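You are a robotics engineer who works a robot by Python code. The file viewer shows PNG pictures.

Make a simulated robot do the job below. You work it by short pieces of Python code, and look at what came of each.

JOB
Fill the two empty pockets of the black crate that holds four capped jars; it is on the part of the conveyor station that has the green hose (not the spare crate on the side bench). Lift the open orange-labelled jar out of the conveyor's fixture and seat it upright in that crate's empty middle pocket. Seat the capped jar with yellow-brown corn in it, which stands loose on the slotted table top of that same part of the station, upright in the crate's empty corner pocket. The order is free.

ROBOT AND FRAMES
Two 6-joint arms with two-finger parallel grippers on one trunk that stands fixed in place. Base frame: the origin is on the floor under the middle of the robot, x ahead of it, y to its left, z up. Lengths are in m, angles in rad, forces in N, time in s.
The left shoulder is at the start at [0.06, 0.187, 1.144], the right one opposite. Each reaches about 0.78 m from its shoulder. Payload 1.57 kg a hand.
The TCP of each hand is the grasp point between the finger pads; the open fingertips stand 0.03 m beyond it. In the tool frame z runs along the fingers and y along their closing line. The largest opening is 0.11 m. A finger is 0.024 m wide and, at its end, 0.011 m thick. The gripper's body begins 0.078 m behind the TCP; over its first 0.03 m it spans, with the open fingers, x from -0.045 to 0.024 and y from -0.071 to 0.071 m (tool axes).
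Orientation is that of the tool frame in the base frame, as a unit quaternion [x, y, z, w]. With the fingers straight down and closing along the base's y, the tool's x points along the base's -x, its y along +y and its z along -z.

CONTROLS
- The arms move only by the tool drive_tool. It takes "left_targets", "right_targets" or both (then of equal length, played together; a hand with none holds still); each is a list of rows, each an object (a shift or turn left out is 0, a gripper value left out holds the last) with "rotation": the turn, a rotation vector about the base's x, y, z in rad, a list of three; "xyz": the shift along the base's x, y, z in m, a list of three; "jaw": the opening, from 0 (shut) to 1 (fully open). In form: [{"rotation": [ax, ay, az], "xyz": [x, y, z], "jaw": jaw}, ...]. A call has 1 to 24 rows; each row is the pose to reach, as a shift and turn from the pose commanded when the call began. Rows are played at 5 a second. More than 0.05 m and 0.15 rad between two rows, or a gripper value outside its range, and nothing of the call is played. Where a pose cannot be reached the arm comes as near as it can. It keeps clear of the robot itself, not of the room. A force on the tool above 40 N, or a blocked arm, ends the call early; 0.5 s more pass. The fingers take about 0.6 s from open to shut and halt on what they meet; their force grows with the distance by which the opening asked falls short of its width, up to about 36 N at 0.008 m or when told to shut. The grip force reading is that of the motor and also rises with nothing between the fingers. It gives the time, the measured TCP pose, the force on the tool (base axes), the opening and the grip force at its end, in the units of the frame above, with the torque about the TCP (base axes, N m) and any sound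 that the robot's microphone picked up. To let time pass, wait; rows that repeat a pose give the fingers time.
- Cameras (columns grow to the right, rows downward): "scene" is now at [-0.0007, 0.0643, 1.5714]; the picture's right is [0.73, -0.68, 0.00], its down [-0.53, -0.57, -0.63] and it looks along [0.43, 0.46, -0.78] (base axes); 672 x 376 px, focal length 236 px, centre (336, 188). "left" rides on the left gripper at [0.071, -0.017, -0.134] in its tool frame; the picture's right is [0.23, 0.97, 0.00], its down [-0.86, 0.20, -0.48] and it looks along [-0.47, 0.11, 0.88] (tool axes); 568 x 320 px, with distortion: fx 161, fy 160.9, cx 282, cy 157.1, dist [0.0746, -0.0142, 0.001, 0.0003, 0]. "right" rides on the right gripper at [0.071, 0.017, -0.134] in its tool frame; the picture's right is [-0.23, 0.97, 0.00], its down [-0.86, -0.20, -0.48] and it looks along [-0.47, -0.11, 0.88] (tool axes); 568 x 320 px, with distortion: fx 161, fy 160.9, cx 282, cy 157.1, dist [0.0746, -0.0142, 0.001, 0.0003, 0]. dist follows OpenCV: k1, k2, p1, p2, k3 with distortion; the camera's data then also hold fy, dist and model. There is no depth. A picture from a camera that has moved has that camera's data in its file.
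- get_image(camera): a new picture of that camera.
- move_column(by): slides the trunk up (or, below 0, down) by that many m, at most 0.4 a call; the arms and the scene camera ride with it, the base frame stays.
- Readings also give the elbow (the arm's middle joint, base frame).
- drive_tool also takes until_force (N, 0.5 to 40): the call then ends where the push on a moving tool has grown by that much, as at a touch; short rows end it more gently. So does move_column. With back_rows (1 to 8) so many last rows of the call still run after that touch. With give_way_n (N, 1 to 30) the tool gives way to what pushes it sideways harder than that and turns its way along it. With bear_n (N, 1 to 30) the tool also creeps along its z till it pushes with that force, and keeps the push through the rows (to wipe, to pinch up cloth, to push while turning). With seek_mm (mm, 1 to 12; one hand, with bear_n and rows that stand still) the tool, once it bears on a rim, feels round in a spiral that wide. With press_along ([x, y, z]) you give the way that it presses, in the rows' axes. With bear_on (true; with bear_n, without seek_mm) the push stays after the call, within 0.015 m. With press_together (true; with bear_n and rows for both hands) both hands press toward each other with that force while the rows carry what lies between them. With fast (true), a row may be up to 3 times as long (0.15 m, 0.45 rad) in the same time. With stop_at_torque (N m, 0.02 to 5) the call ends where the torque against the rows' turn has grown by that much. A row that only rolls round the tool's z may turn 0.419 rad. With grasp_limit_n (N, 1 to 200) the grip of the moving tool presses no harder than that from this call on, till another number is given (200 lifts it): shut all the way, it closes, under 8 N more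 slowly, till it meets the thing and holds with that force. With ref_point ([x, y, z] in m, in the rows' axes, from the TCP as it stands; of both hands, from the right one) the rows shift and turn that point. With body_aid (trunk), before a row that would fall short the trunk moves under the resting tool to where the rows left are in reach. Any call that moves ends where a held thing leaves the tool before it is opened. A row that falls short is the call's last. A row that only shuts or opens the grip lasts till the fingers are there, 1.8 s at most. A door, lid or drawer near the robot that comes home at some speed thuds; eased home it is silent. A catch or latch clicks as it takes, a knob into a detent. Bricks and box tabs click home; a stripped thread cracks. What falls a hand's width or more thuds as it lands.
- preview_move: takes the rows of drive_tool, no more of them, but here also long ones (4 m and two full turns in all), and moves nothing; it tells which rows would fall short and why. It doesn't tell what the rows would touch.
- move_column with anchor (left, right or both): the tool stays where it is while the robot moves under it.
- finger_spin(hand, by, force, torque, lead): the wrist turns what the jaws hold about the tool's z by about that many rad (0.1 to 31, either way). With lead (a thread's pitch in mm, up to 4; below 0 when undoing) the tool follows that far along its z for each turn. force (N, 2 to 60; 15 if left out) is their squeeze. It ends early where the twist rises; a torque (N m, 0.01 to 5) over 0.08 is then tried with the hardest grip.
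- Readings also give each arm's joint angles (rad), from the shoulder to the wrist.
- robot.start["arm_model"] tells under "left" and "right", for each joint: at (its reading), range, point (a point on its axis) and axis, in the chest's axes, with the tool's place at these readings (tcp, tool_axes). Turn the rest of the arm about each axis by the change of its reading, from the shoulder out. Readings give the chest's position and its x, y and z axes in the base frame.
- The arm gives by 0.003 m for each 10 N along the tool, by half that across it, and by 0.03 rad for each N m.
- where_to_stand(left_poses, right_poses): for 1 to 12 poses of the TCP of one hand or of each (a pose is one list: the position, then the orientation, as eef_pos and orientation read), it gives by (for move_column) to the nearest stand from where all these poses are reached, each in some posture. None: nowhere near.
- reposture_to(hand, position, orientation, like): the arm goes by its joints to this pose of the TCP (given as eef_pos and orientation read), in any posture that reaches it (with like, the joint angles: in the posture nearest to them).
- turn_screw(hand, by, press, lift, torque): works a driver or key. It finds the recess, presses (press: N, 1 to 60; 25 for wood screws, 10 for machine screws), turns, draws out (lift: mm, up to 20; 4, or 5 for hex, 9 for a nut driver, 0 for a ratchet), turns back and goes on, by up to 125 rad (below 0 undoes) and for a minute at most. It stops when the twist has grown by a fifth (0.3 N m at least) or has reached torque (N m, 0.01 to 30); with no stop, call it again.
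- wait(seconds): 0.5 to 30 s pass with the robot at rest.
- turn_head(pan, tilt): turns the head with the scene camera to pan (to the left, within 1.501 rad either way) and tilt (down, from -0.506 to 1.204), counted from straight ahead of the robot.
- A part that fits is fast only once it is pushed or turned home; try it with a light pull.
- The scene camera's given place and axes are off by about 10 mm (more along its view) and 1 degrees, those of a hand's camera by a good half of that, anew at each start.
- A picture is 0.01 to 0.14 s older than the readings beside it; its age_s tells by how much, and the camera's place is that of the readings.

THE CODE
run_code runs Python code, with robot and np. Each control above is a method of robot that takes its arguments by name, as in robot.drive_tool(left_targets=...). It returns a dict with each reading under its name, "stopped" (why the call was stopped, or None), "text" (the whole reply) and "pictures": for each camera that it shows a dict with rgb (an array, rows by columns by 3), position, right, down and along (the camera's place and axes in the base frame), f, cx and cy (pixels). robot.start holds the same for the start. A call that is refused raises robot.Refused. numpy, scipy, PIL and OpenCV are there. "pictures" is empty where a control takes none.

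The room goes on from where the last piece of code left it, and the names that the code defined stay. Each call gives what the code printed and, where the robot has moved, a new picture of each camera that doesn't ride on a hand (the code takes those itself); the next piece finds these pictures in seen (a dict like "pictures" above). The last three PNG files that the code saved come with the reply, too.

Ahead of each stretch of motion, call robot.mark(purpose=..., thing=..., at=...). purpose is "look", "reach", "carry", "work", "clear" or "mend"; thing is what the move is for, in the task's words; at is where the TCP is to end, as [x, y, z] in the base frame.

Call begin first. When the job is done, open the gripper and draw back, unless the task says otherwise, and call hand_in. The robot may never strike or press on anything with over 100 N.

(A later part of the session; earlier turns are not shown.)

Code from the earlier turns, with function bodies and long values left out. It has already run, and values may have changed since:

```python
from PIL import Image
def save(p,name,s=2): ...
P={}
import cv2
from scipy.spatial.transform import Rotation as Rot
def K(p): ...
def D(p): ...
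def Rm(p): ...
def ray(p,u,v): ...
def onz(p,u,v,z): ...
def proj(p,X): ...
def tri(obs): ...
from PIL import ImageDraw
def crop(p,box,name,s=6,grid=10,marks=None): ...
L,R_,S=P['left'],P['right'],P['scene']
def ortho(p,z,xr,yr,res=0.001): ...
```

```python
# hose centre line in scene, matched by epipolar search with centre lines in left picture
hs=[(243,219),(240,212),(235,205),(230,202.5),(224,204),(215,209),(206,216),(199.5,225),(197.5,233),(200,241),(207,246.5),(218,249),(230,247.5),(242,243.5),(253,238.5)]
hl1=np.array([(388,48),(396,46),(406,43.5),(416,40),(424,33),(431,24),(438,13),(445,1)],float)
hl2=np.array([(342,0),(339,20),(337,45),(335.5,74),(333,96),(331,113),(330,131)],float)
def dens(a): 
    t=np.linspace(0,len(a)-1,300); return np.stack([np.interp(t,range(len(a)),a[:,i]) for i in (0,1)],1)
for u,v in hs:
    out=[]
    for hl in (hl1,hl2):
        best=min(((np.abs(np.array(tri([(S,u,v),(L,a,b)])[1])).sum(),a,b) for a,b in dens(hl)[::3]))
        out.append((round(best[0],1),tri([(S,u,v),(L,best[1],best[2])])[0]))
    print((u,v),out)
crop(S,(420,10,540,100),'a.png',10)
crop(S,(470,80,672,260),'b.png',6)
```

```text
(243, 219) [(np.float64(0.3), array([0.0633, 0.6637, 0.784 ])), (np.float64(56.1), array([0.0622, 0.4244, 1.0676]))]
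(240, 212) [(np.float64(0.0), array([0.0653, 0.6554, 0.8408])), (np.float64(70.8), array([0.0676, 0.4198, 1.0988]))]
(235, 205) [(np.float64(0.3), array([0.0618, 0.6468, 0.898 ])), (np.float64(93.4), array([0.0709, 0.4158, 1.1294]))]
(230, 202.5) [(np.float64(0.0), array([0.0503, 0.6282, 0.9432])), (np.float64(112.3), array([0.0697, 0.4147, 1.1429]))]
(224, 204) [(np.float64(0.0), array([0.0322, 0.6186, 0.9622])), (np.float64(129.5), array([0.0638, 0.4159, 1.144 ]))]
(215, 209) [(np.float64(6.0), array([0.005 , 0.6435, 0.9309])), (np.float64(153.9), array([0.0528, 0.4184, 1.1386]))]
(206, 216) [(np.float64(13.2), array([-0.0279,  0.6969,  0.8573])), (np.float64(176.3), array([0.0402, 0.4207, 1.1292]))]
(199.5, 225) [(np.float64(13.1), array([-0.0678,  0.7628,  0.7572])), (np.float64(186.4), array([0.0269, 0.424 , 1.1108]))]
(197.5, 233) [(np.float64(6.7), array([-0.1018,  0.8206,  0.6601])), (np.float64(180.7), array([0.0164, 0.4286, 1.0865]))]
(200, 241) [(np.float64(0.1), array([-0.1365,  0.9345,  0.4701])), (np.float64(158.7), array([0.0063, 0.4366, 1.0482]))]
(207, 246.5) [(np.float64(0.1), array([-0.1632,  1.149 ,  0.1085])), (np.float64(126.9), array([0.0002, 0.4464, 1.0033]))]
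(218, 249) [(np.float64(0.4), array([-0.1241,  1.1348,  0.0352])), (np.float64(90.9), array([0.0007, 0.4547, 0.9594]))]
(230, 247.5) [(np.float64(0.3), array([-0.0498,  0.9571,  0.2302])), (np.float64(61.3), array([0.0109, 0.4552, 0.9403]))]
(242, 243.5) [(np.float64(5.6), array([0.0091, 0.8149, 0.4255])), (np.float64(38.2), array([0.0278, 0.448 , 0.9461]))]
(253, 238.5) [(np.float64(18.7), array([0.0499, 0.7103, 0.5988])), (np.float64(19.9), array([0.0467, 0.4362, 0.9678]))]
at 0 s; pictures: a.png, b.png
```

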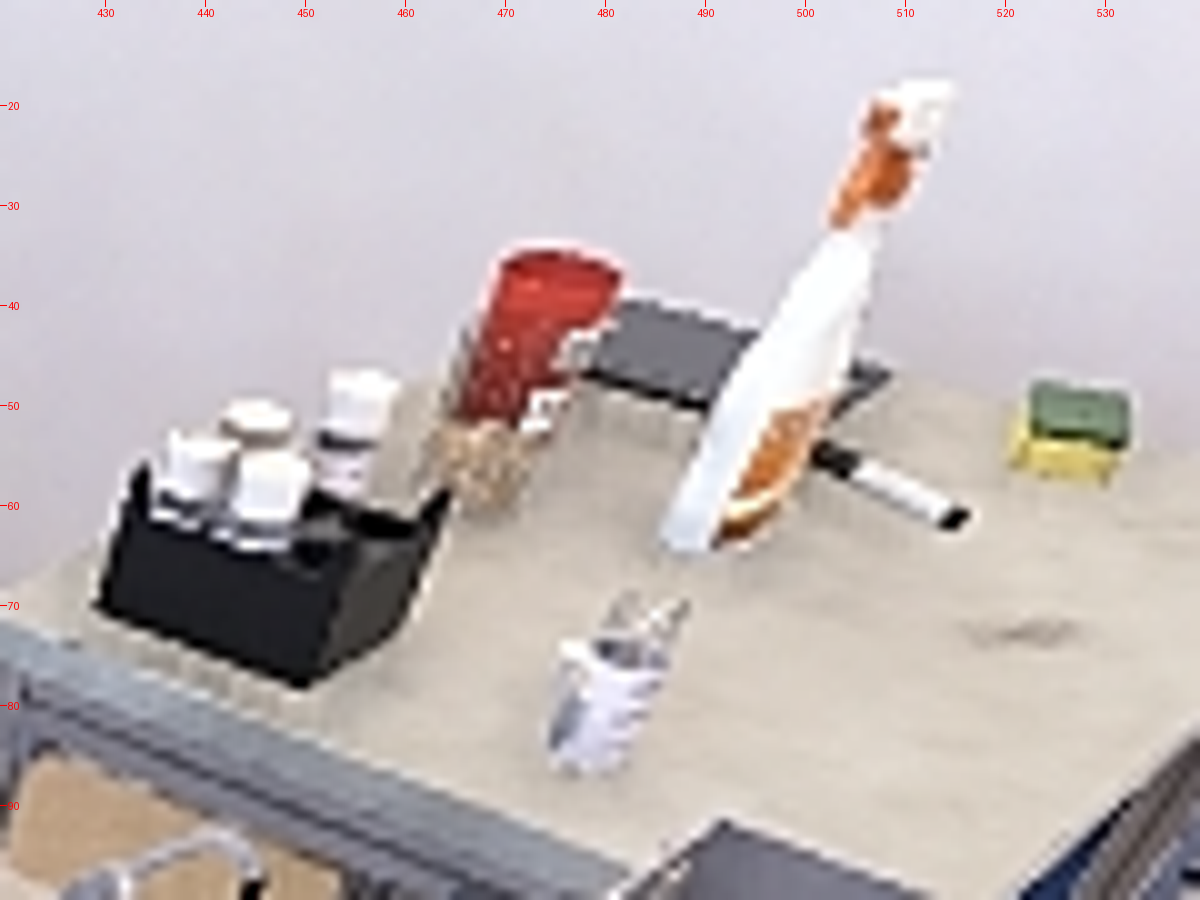

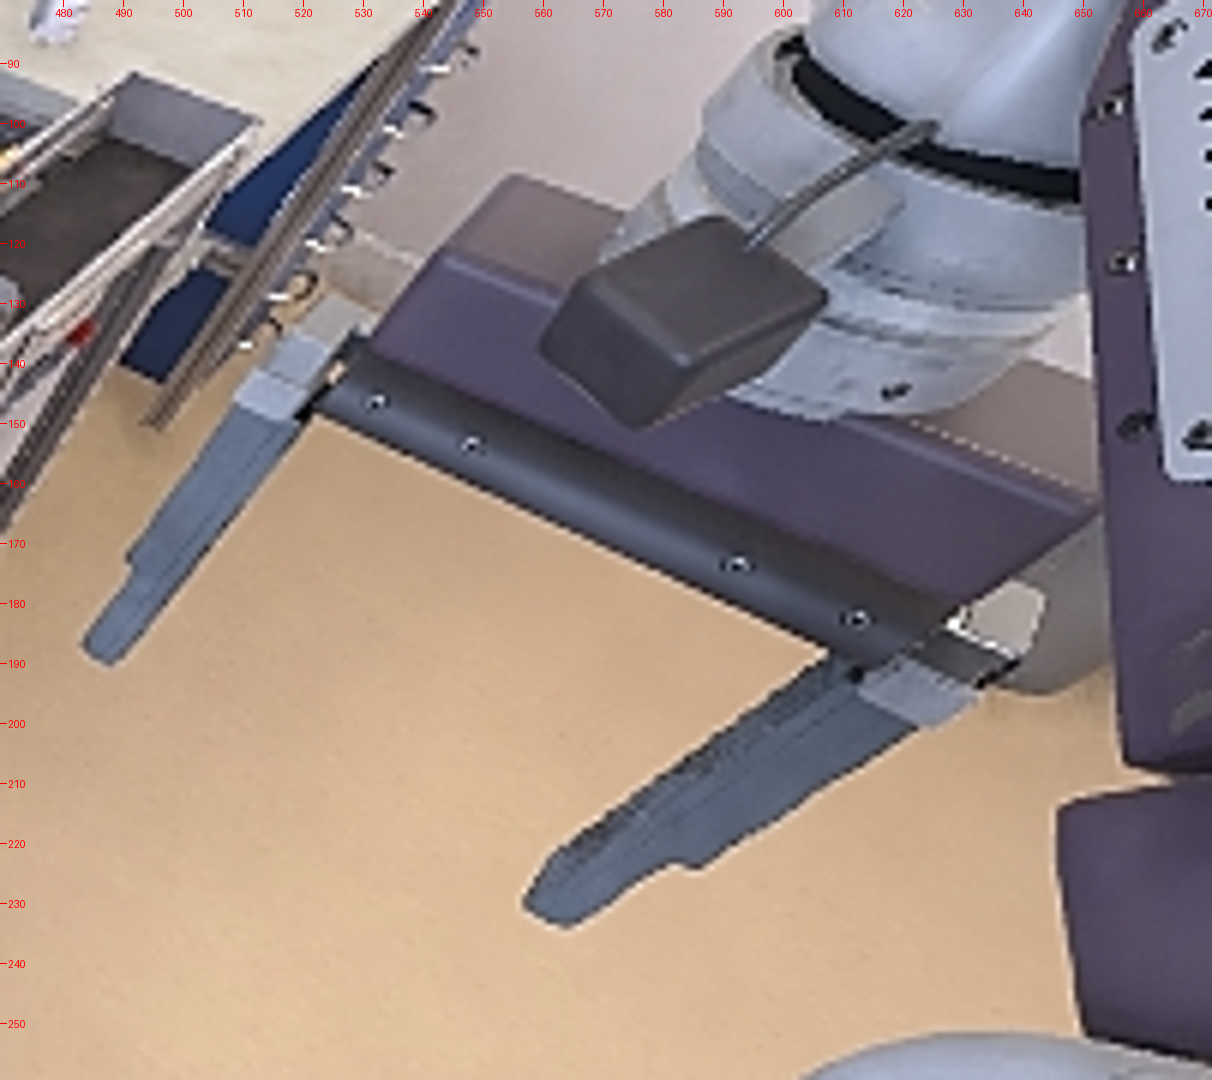

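```python
def ori(yaw,tilt):
    ps,t=np.radians(yaw),np.radians(tilt)
    z=np.array([np.sin(t)*np.cos(ps),np.sin(t)*np.sin(ps),-np.cos(t)]); y=np.array([-np.sin(ps),np.cos(ps),0])
    return Rot.from_matrix(np.stack([np.cross(y,z),y,z],1))
def pose(p,yaw,tilt): return [float(a) for a in list(p)+list(ori(yaw,tilt).as_quat())]
for nm,ps in dict(loose=pose((0.285,0.69,0.875),55,35),corner=pose((0.068,0.85,0.88),90,35),cornerup=pose((0.068,0.85,1.0),90,35),corner38=pose((0.068,0.86,0.88),90,38),
   mid=pose((0.068,0.79,0.88),90,25),orange=pose((0.535,0.537,0.98),0,25),orangeup=pose((0.535,0.537,1.08),0,25)).items():
    r=robot.where_to_stand(left_poses=[ps]); 
    w=np.array(ps[:3])-0.243*Rot.from_quat(ps[3:]).as_matrix()[:,2]
    print(nm,r['text'],np.linalg.norm(w-[0.06,0.187,1.144]))
cmd={'p':np.array(robot.start['left_eef_pos']),'R':Rot.from_quat(robot.start['left_orientation']),'jaw':1.0}
def mkrows(path):
    return [dict(xyz=[float(a) for a in p-cmd['p']],rotation=[float(a) for a in (R*cmd['R'].inv()).as_rotvec()],jaw=float(j)) for p,R,j in path]
from scipy.interpolate import CubicSpline
def ease(n): 
    t=np.arange(1,n+1)/n; return 0.5*(t*t*(3-2*t))+0.5*(0.5-0.5*np.cos(np.pi*t))
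def bez(C,s):
    C=[np.array(c,float) for c in C]
    while len(C)>1: C=[(1-s)*a+s*b for a,b in zip(C[:-1],C[1:])]
    return C[0]
d55=np.array([np.cos(np.radians(55)),np.sin(np.radians(55)),0])
g0=np.array([0.287,0.69,0.875])
w1=g0+[0,0,0.21]-0.085*d55
path=[(bez([cmd['p'],w1+[0,0,0.09]-0.04*d55,w1],s),ori(55*s,37*s),1-0.3*s) for s in ease(14)]
print(w1,robot.preview_move(left_targets=mkrows(path))['text'])
```

```text
loose by: 0.0 0.4208565535098783
corner by: None 0.5276939112225796
cornerup by: None 0.5265679549348952
corner38 by: None 0.5284541079816464
mid by: 0.0 0.5022782327981612
orange by: 0.0 0.5140741370845167
orangeup by: 0.1 0.5343395707498853
[0.2382 0.6204 1.085 ] every row is in reach
at 0 s; pictures: scene
```

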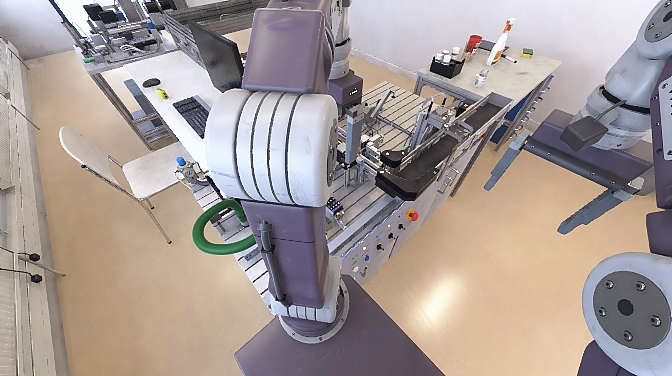

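```python
for y in (0.84,0.85,0.86):
  for t in (35,38,40,42,45):
    ps=[pose((0.068,y,0.88),90,t),pose((0.068,y,0.99),90,t)]
    r=robot.where_to_stand(left_poses=ps); 
    w=np.array(ps[0][:3])-0.243*ori(90,t).as_matrix()[:,2]
    pv=robot.preview_move(left_targets=mkrows([(w1,ori(55,t),1),(np.array(ps[1][:3]),ori(90,t),1),(np.array(ps[0][:3]),ori(90,t),1)]))
    print(y,t,r['text'],round(np.linalg.norm(w-[0.06,0.187,1.144]),4),pv['text'][:150])
```

```text
0.84 35 by: None 0.5178 every row is in reach
0.84 38 by: 0.0 0.5087 every row is in reach
0.84 40 by: 0.0 0.5029 every row is in reach
0.84 42 by: 0.0 0.4975 every row is in reach
0.84 45 by: 0.0 0.49 left hand would fall short: row 3 (row 3: the arm can't take that pose from this posture; short by 0.006 m and 0.0 rad; another posture of the arm rea
0.85 35 by: None 0.5277 every row is in reach
0.85 38 by: None 0.5186 every row is in reach
0.85 40 by: 0.0 0.5128 every row is in reach
0.85 42 by: 0.0 0.5074 every row is in reach
0.85 45 by: 0.0 0.4998 every row is in reach
0.86 35 by: None 0.5376 every row is in reach
0.86 38 by: None 0.5285 every row is in reach
0.86 40 by: None 0.5227 every row is in reach
0.86 42 by: None 0.5172 every row is in reach
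0.86 45 by: 0.0 0.5096 every row is in reach
at 0 s; pictures: scene
```

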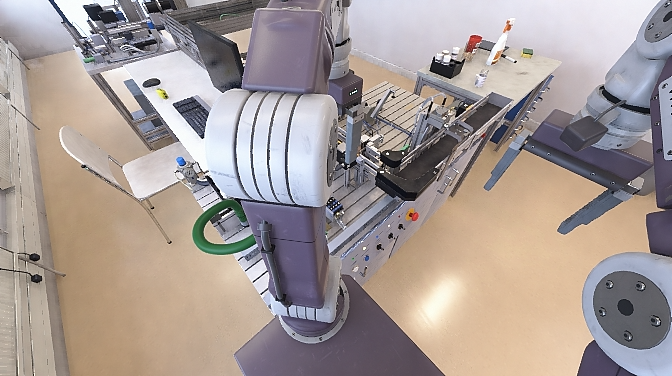

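```python
from scipy.optimize import least_squares
AM=robot.start['arm_model']['left']
def fk(q,chest=np.array([0.0011,0.0012,1.1434]),allp=False):
    p=np.array(AM['tcp']);R=np.array(AM['tool_axes']).T
    pts=[np.array(a) for a in AM['point']]
    for i in range(6,-1,-1):
        if i==2: continue
        Q=Rot.from_rotvec(np.array(AM['axis'][i])*(q[i]-AM['at'][i])).as_matrix(); o=np.array(AM['point'][i])
        p=o+Q@(p-o);R=Q@R
        for j in range(i+1,7): pts[j]=o+Q@(pts[j]-o)
    return (p+chest,R,[a+chest for a in pts]) if allp else (p+chest,R)
def ik(p,R,q0,chest=np.array([0.0011,0.0012,1.1434])):
    def f(q):
        a,B=fk(q,chest); return np.r_[a-p,0.3*Rot.from_matrix(B@R.as_matrix().T).as_rotvec(),q[2]]
    s=least_squares(f,q0); return s.x,np.linalg.norm(s.fun)
R0=Rot.from_quat(robot.start['left_orientation']).as_matrix(); p0=np.array(robot.start['left_eef_pos'])
camT=R0.T@(L['position']-p0); camR=R0.T@Rm(L)
def vcam(p,R):
    M=R.as_matrix()@camR; c=dict(L); c.update(position=p+R.as_matrix()@camT,right=M[:,0],down=M[:,1],along=M[:,2]); return c
def hd(y): return np.array([np.cos(np.radians(y)),np.sin(np.radians(y)),0])
w1=np.array([0.232,0.635,1.09])
path=[(bez([cmd['p'],w1+[-0.005,-0.06,0.10],w1],s),ori(45*s,26*s),1-0.3*s) for s in ease(13)]
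q=np.array(robot.start['left_joint angles'])
for p,R,j in path[::3]+[(g0+[0,0,0.08]-0.03*hd(38),ori(38,38),1),(g0,ori(38,38),1),(g0+[0,0,.12],ori(38,38),1),(np.array([0.18,0.77,1.02]),ori(64,38),1),(np.array([0.068,0.84,0.99]),ori(90,38),1),(np.array([0.068,0.84,0.88]),ori(90,38),1)]:
    q,e=ik(p,R,q); print(p,q.round(2),round(e,4))
c=vcam(*path[-1][:2]); print(c['position'],proj(c,[(0.068,0.84,0.85),(0.068,0.73,0.85),(0.287,0.69,0.78),(0.287,0.69,0.88),(0.535,0.537,0.98),(0.33,0.51,0.97)]))
print(robot.preview_move(left_targets=mkrows(path))['text'])
print(onz(S,235,355,1.03),onz(S,348,275,1.03))
```

```text
[0.2588 0.3615 1.26  ] [ 0.72 -0.05 -0.    1.46  0.    1.72 -0.71] 0.0
[0.2472 0.4441 1.229 ] [ 1.    0.06 -0.    1.47  0.07  1.54 -0.82] 0.0
[0.2349 0.5509 1.1728] [ 1.23  0.26  0.    1.46  0.19  1.25 -0.84] 0.0
[0.2313 0.6166 1.1156] [ 1.31  0.38  0.    1.56  0.29  0.91 -0.77] 0.0
[0.232 0.635 1.09 ] [ 1.32  0.41 -0.    1.63  0.34  0.73 -0.74] 0.0
[0.2634 0.6715 0.955 ] [ 1.36  0.77 -0.    1.72  1.32  0.42 -1.88] 0.0
[0.287 0.69  0.875] [ 1.31  1.03  0.    1.55  1.56  0.38 -2.1 ] 0.0
[0.287 0.69  0.995] [ 1.31  0.74 -0.    1.58  0.99  0.46 -1.47] 0.0
[0.18 0.77 1.02] [ 1.45  0.78  0.    1.39  0.55  0.4  -0.78] 0.0
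[0.068 0.84  0.99 ] [ 1.56  1.03  0.    0.99 -0.02  0.45  0.03] 0.0
[0.068 0.84  0.88 ] [ 1.56  1.27 -0.    0.95 -0.04  0.26  0.05] 0.0
[0.156  0.5368 1.1794] [[414.0546  95.3742]
 [413.2118  41.7456]
 [287.2877  71.5377]
 [283.516   96.3865]
 [114.8401 121.2343]
 [156.7295  32.6228]]
every row is in reach
[-0.1156  0.219   1.03  ] [0.1446 0.1807 1.03  ]
at 0 s; pictures: scene
```

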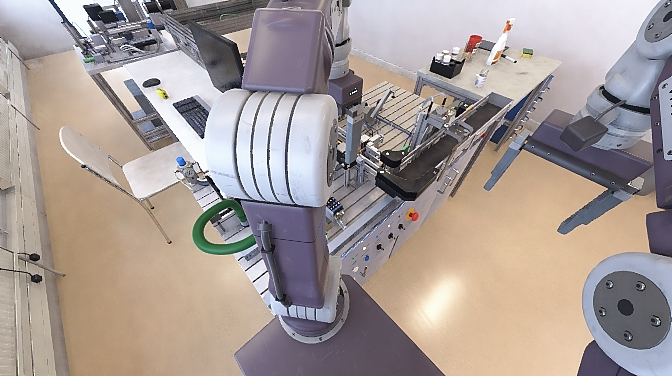

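```python
log=[]
def go(path,**kw):
    r=robot.drive_tool(left_targets=mkrows(path),**kw)
    if r['stopped'] is None and not any(k in kw for k in ('bear_n','give_way_n')):
        cmd.update(p=path[-1][0].copy(),R=path[-1][1],jaw=path[-1][2])
    else:
        cmd.update(p=np.array(r['left_eef_pos']),R=Rot.from_quat(r['left_orientation']))
    print('stopped',r['stopped'],'t',r['t']); 
    for k in ('left_eef_pos','left_force','left_ft_torque','left_width','left_grasp_force','left_joint angles','chest position'): print(' ',k,r[k])
    print('  err',np.array(r['left_eef_pos'])-path[-1][0],(Rot.from_quat(r['left_orientation'])*path[-1][1].inv()).as_rotvec())
    ex=[l for l in r['text'].split('\n') if not l.startswith(('left_','right_','t:','chest','head','trunk'))]; print(ex)
    log.append(r); return r
V={}
def snap(name,cam='left',n=4):
    rs=[robot.get_image(camera=cam) for _ in range(n)]
    p=dict(rs[-1]['pictures'][cam]); p['rgb']=np.mean([r['pictures'][cam]['rgb'].astype(float) for r in rs],0).round().astype('u1')
    p['tp']=np.array(log[-1]['left_eef_pos']); p['tR']=Rot.from_quat(log[-1]['left_orientation'])
    V[name]=p; return p
L['tp']=p0; L['tR']=Rot.from_matrix(R0); V['L0']=L; V['S0']=S; V['R0']=R_
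w1=np.array([0.232,0.64,1.09])
path=[(bez([cmd['p'],w1+[-0.005,-0.06,0.10],w1],s),ori(38*s,26*s),1-0.3*s) for s in ease(13)]
robot.mark(purpose='reach',thing='capped jar with yellow-brown corn',at=[0.287,0.69,0.875])
r=go(path)
L1=snap('L1'); S1=snap('S1','scene'); R1=snap('R1','right')
save(L1,'a.png'); save(S1,'b.png')
```

```text
stopped None t 3.6
  left_eef_pos [0.2312, 0.6392, 1.0902]
  left_force [0.1, 0.6, 0.0]
  left_ft_torque [-0.02, -0.01, 0.0]
  left_width 0.0779
  left_grasp_force 0.0
  left_joint angles [1.347, 0.442, 0.0, 1.567, 0.387, 0.813, -0.911]
  chest position [0.0003, 0.0019, 1.1433]
  err [-0.0008 -0.0008  0.0002] [-0.0015  0.0059 -0.0049]
["left joints allow a turn about the tool's z of: [2.094, -3.84]"]
at 4 s; pictures: scene, a.png, b.png
```

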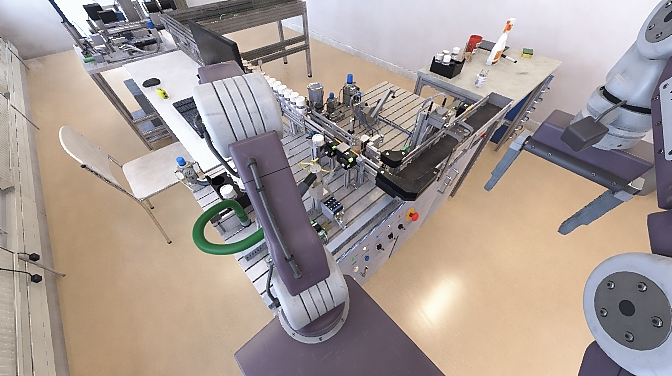

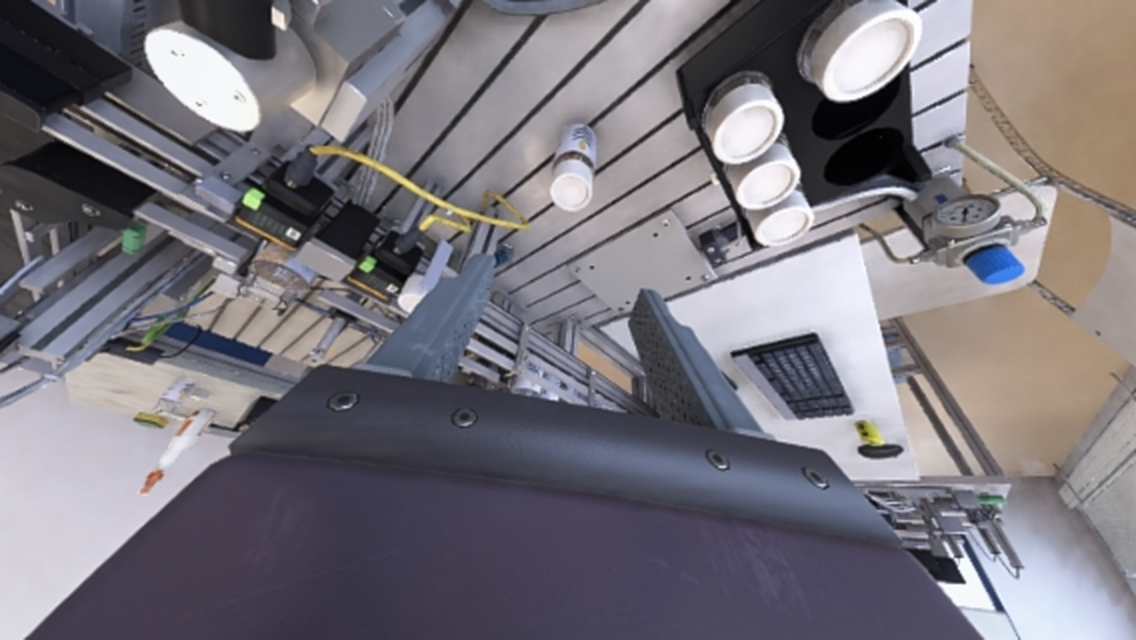

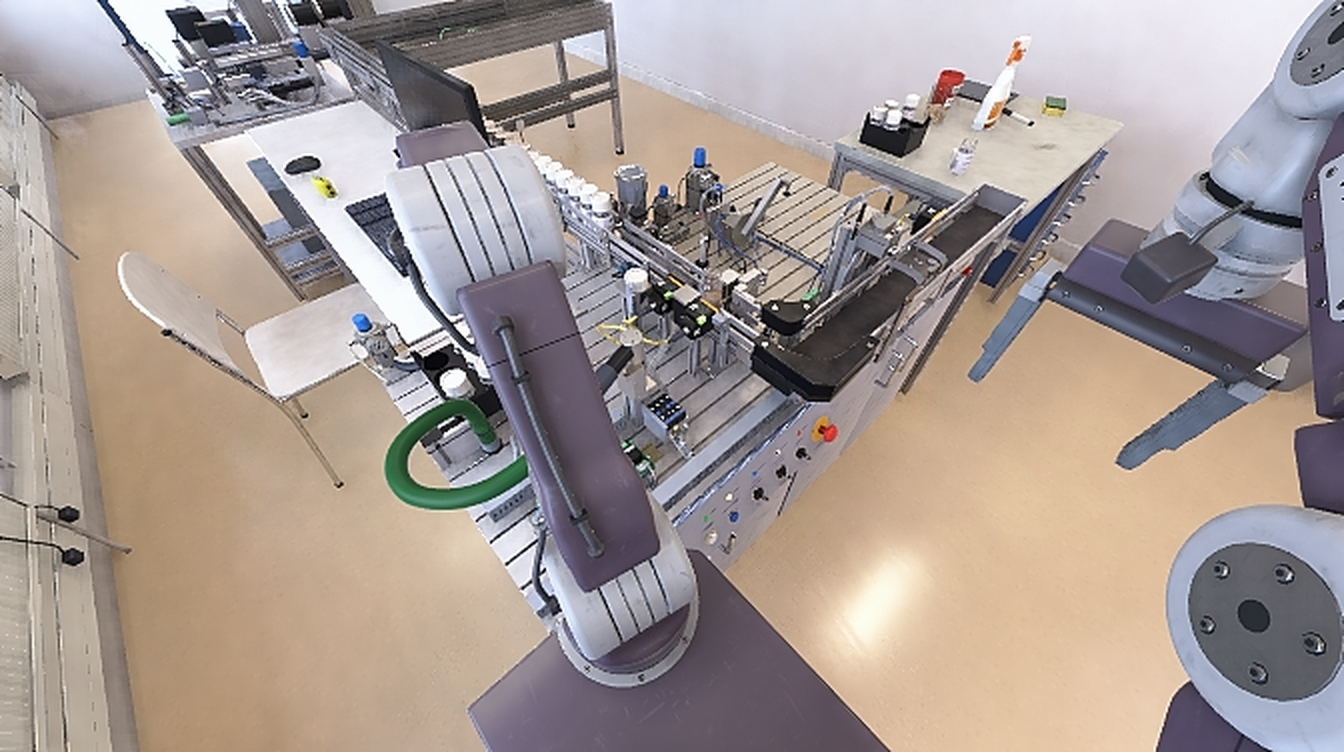

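```python
crop(L1,(325,0,525,150),'a.png',6)
crop(L1,(255,45,325,115),'b.png',14,5)
crop(S1,(285,100,405,220),'c.png',9)
```

```text
at 4 s; pictures: a.png, b.png, c.png
```

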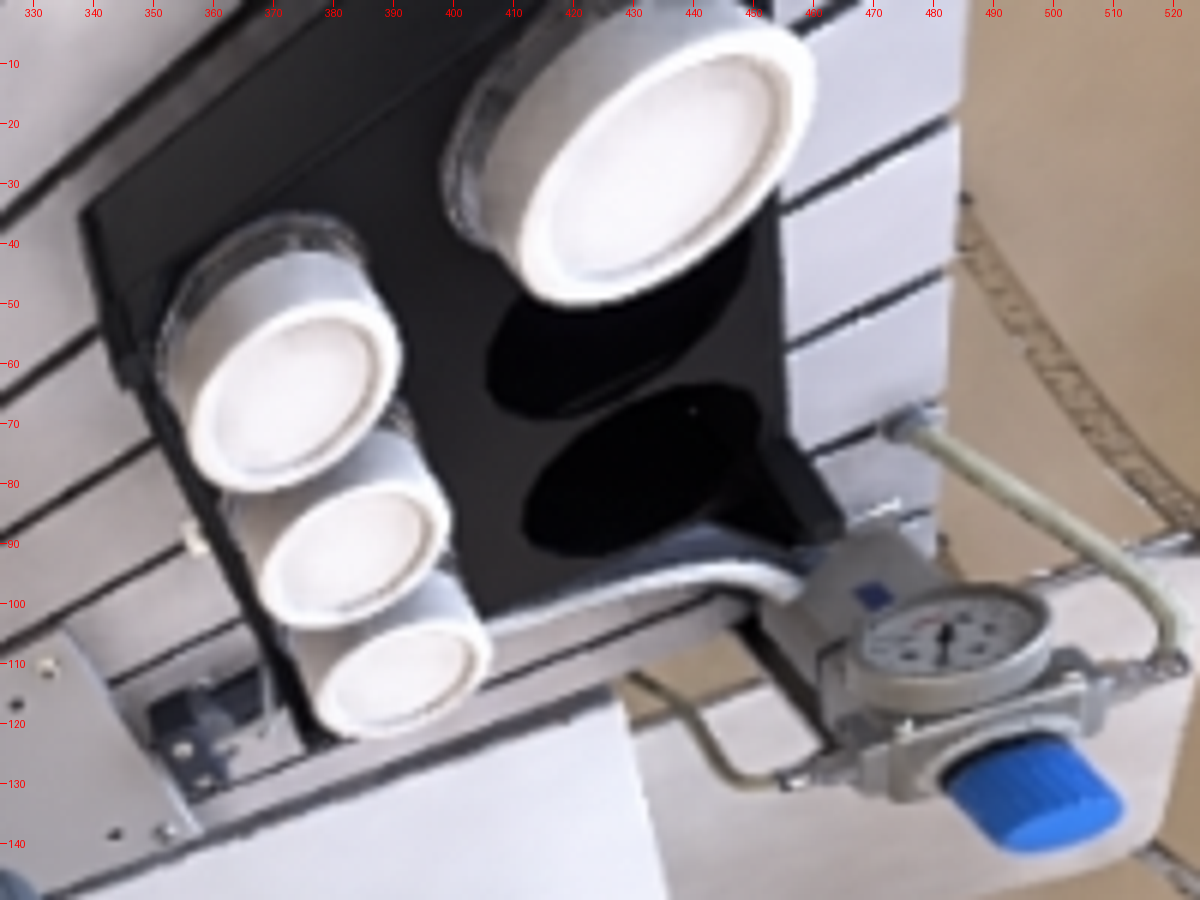

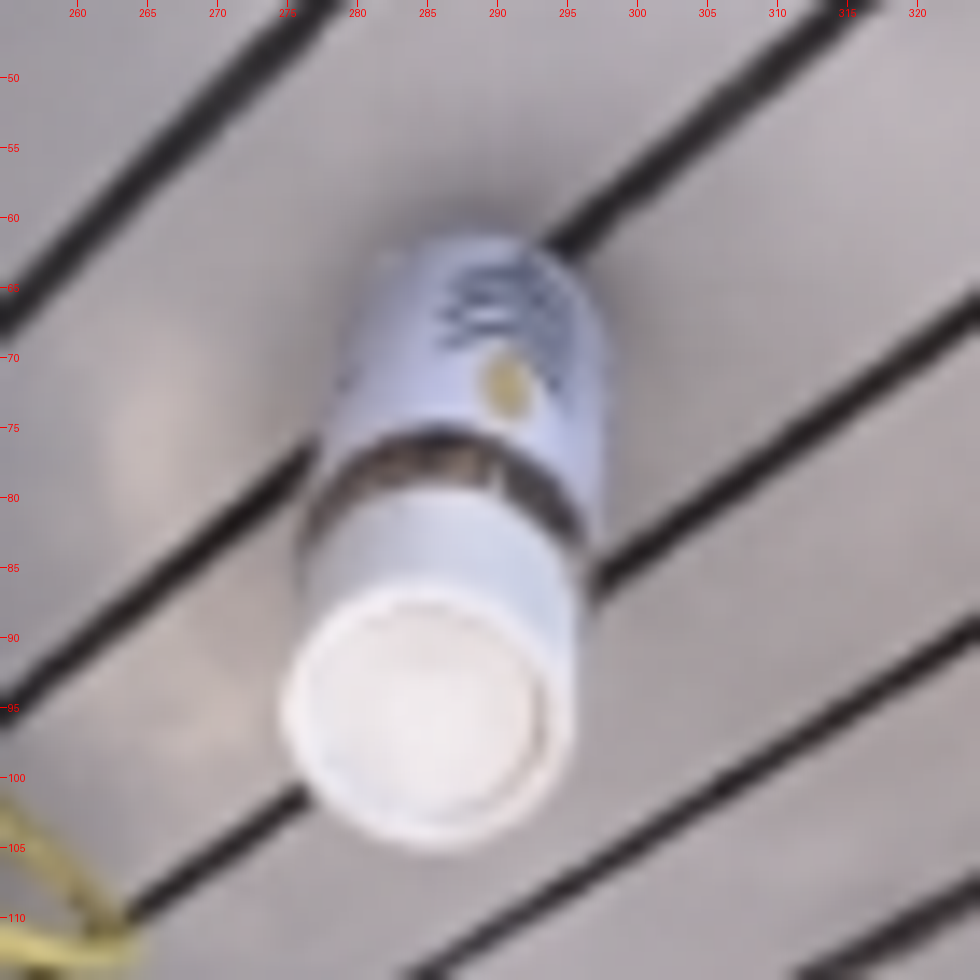

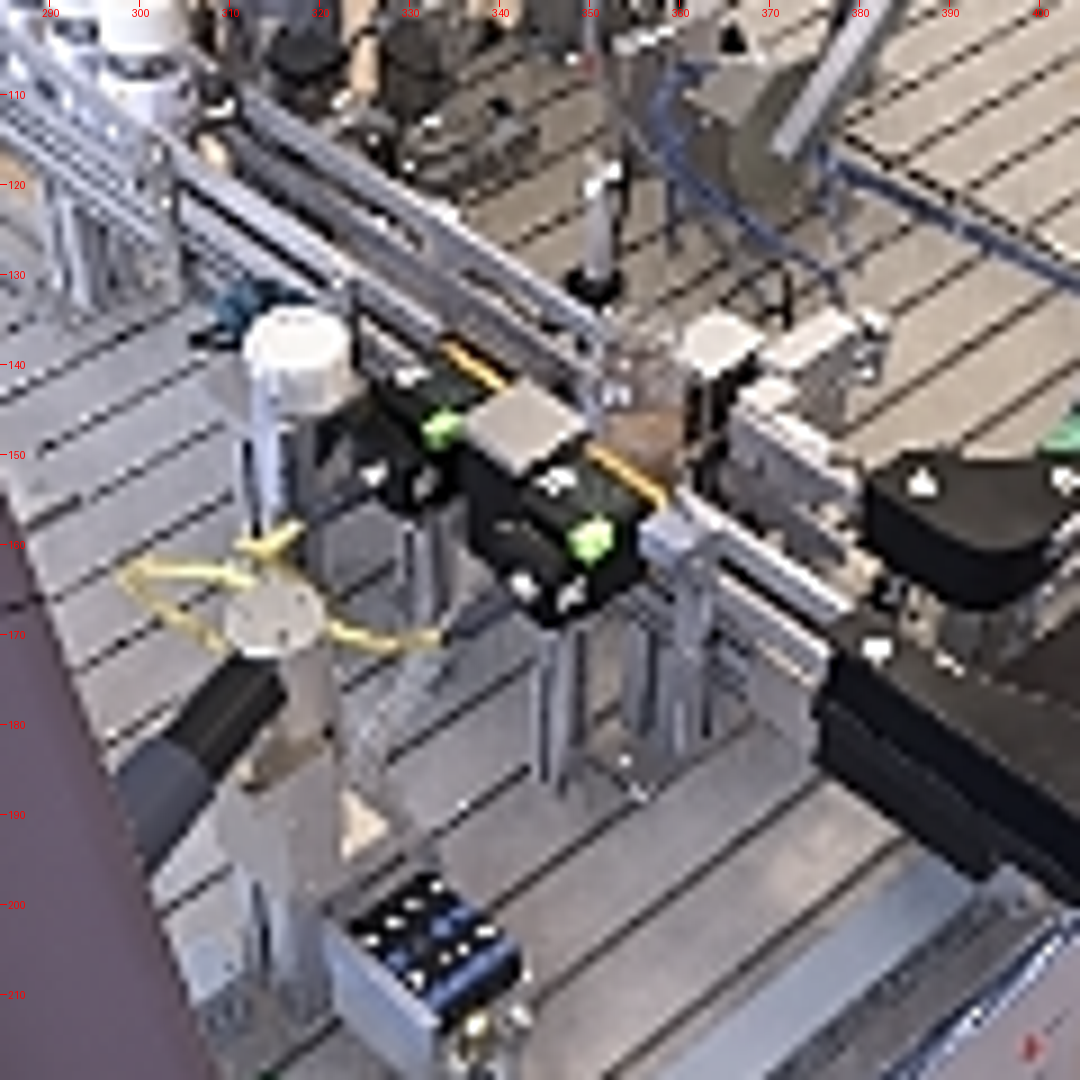

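```python
crop(L1,(270,90,390,170),'a.png',9)
crop(L,(370,85,470,175),'b.png',9)
crop(L1,(60,0,260,180),'c.png',6)
```

```text
at 4 s; pictures: a.png, b.png, c.png
```

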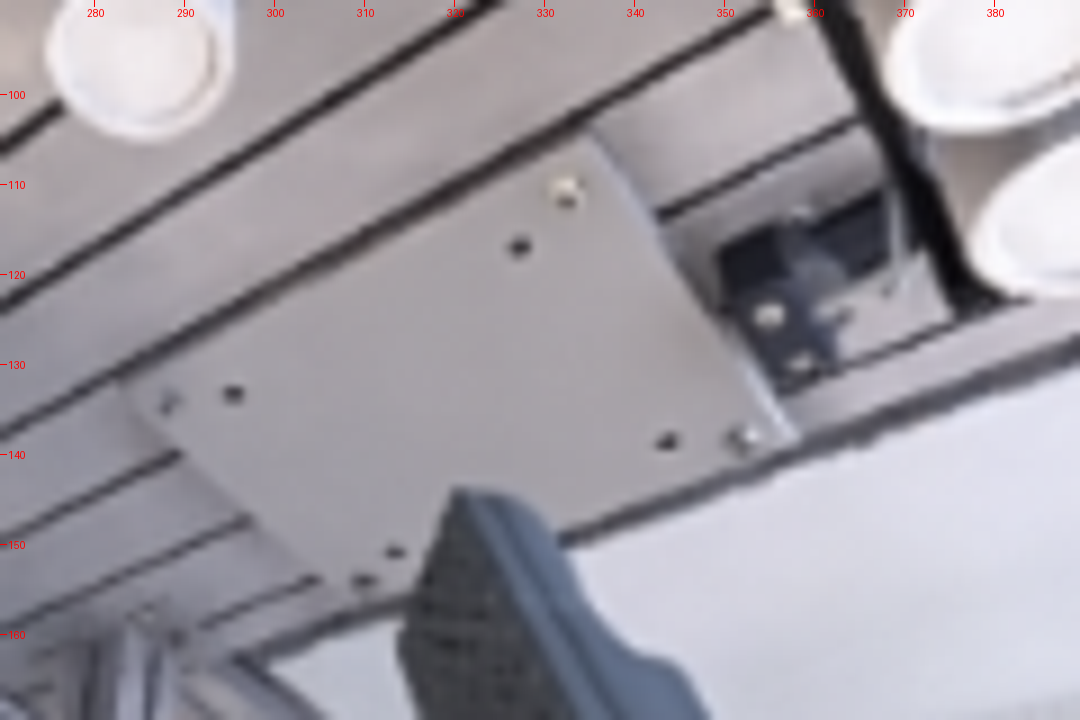

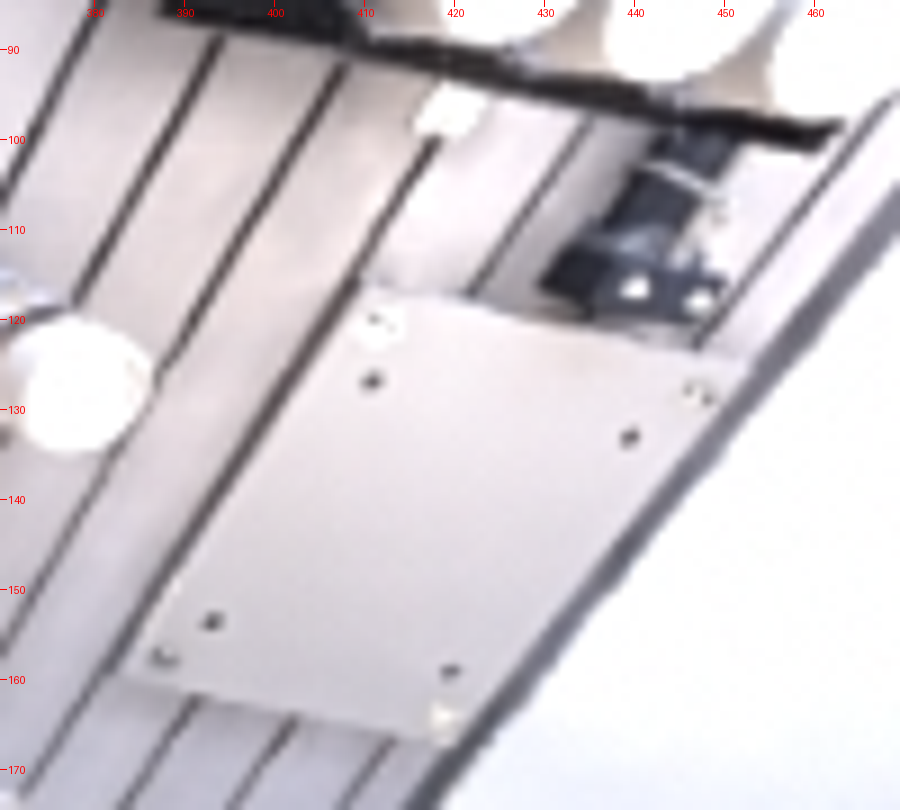

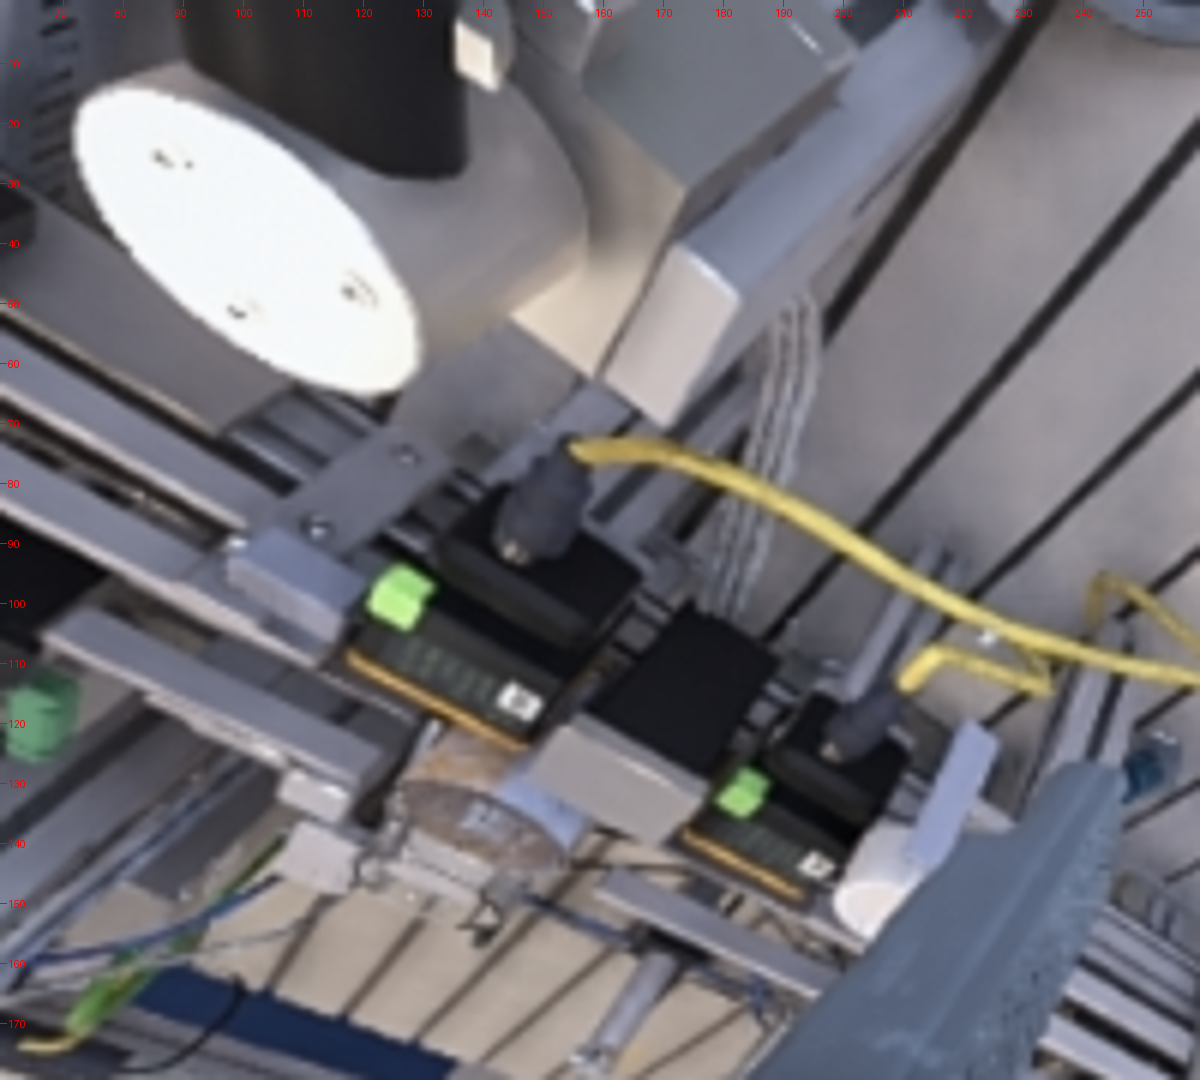

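```python
F={
'pA':{'L0':(410.9,126.9),'L1':(327.2,116.9)},
'pB':{'L0':(439.5,133.1),'L1':(343.6,138.5)},
'pC':{'L0':(393.1,153.5),'L1':(295.4,133.2)},
'pD':{'L0':(419.5,159.1),'L1':(313.4,150.8)},
'w1':{'L0':(440.1,116.4),'L1':(354.9,124.4)},
'w2':{'L0':(447.3,117.9),'L1':(358.7,129.8)},
'crb':{'L0':(387.3,86.0),'L1':(337.5,34.5)},
'ear_far':{'L0':(460.5,101.5),'L1':(375.5,125)},
'led1':{'L0':(308.7,177),'L1':(126,99),'S1':(350,159.5),'R0':(497,75)},
'led2':{'L1':(183,131.5),'S1':(333.5,147),'R0':(547,62)},
'cap':{'L0':(379,127.7),'L1':(285,95.7)},
'disc':{'L0':(331,139.3),'L1':(102,42),'S1':(314.7,168)},
'conn':{'L0':(314,168.4),'L1':(145,91),'R0':(499,60)},
'lampg':{'L0':(258,91),'R0':(357,21.5),'S0':(352.3,258)},
'lampw':{'L0':(256,107.5),'R0':(357,46),'S0':(364,248)},
'lampb':{'L0':(253.6,124.5),'R0':(357,70.5),'S0':(376.6,236.3)},
'lampr':{'L0':(249,153.7),'R0':(357,110),'S0':(399,216)},
'scr':{'L0':(269.7,179),'R0':(435.3,102.7),'S0':(381.3,171.3)},
'scr2':{'R0':(449.7,130.7),'S0':(387,153),'L1':(45,105)},
'scr3':{'R0':(429.7,149),'S0':(402.5,152.5),'L1':(11.5,103)},
'gauge':{'L0':(533,43),'L1':(482.3,105.5),'S1':(188.5,172)},
'post':{'L1':(206,150),'S1':(317.7,137.5)},
'cNR':{'L0':(428,79.5),'L1':(374,67)},
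'cNL':{'L0':(447.5,49.5),'L1':(435,29),'S1':(226.5,189)},
}
for k,o in F.items(): print(k,*tri([(V[n],*uv) for n,uv in o.items()]))
crop(S1,(170,150,260,230),'a.png',12,5)
crop(L,(490,10,568,90),'b.png',10)
crop(L1,(110,110,450,280),'c.png',4)
```

```text
pA [0.2755 0.8525 0.794 ] [array([-0.2, -0.1]), array([0. , 0.3])]
pB [0.2767 0.9701 0.7893] [array([-0.5, -0.1]), array([0.2, 0.4])]
pC [0.3903 0.8518 0.7949] [array([-0.1, -0.1]), array([0. , 0.2])]
pD [0.3915 0.9677 0.7926] [array([-0.3, -0.1]), array([0.1, 0.2])]
w1 [0.2193 0.9019 0.8182] [array([-0.3, -0.1]), array([0.1, 0.3])]
w2 [0.2194 0.933  0.8133] [array([-0.4, -0.1]), array([0.1, 0.3])]
crb [0.1676 0.6737 0.8299] [array([ 0. , -0.2]), array([-0.3,  0.4])]
ear_far [0.1682 0.8291 0.9176] [array([-0.1,  0. ]), array([0. , 0.1])]
led1 [0.4715 0.496  0.9582] [array([ 0.1, -1. ]), array([-0.1, -2. ]), array([ 0.3, -0.8]), array([1.3, 1. ])]
led2 [0.4677 0.5862 0.9599] [array([-0.2, -1.8]), array([-0.3, -0.1]), array([1.7, 0.9])]
cap [0.2855 0.6816 0.8871] [array([0.1, 0.1]), array([-0. , -0.2])]
disc [0.3052 0.4891 1.0347] [array([ 0.9, -0.7]), array([ 0.3, -2.8]), array([ 1. , -0.8])]
conn [0.4455 0.508  0.9428] [array([-0. , -0.7]), array([-0.2, -2. ]), array([2.3, 1.5])]
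lampg [0.2756 0.2722 0.7575] [array([ 0.5, -1.2]), array([-0.6,  0.4]), array([ 0.7, -0.9])]
lampw [0.3354 0.2724 0.7558] [array([ 0.3, -1.2]), array([-1. ,  0.5]), array([ 0.3, -1.3])]
lampb [0.4036 0.2723 0.7587] [array([ 0.1, -1. ]), array([-0.9,  0.5]), array([-0. , -1.2])]
lampr [0.5354 0.2706 0.7648] [array([-0.1, -1.2]), array([-0.9,  0.7]), array([-0.3, -1.4])]
scr [0.4978 0.3698 0.9717] [array([-0.2, -1.3]), array([0.5, 1. ]), array([ 0.1, -0.5])]
scr2 [0.5814 0.4169 0.9736] [array([0.7, 1.4]), array([-0.7, -0.5]), array([-1.2, -3.3])]
scr3 [0.6255 0.3793 0.9744] [array([0.6, 1.3]), array([-0.7, -0.6]), array([-1.1, -3.4])]
gauge [0.0045 0.9553 0.8604] [array([-0.1, -0.1]), array([0.6, 1.6]), array([0.5, 0.6])]
post [0.4303 0.6315 0.9991] [array([0. , 0.2]), array([-0. ,  0.1])]
cNR [0.1378 0.7119 0.9187] [array([0., 0.]), array([ 0. , -0.1])]
cNL [0.072  0.7136 0.9167] [array([ 0.2, -0.7]), array([0.3, 1.4]), array([0.5, 0.1])]
at 4 s; pictures: a.png, b.png, c.png
```

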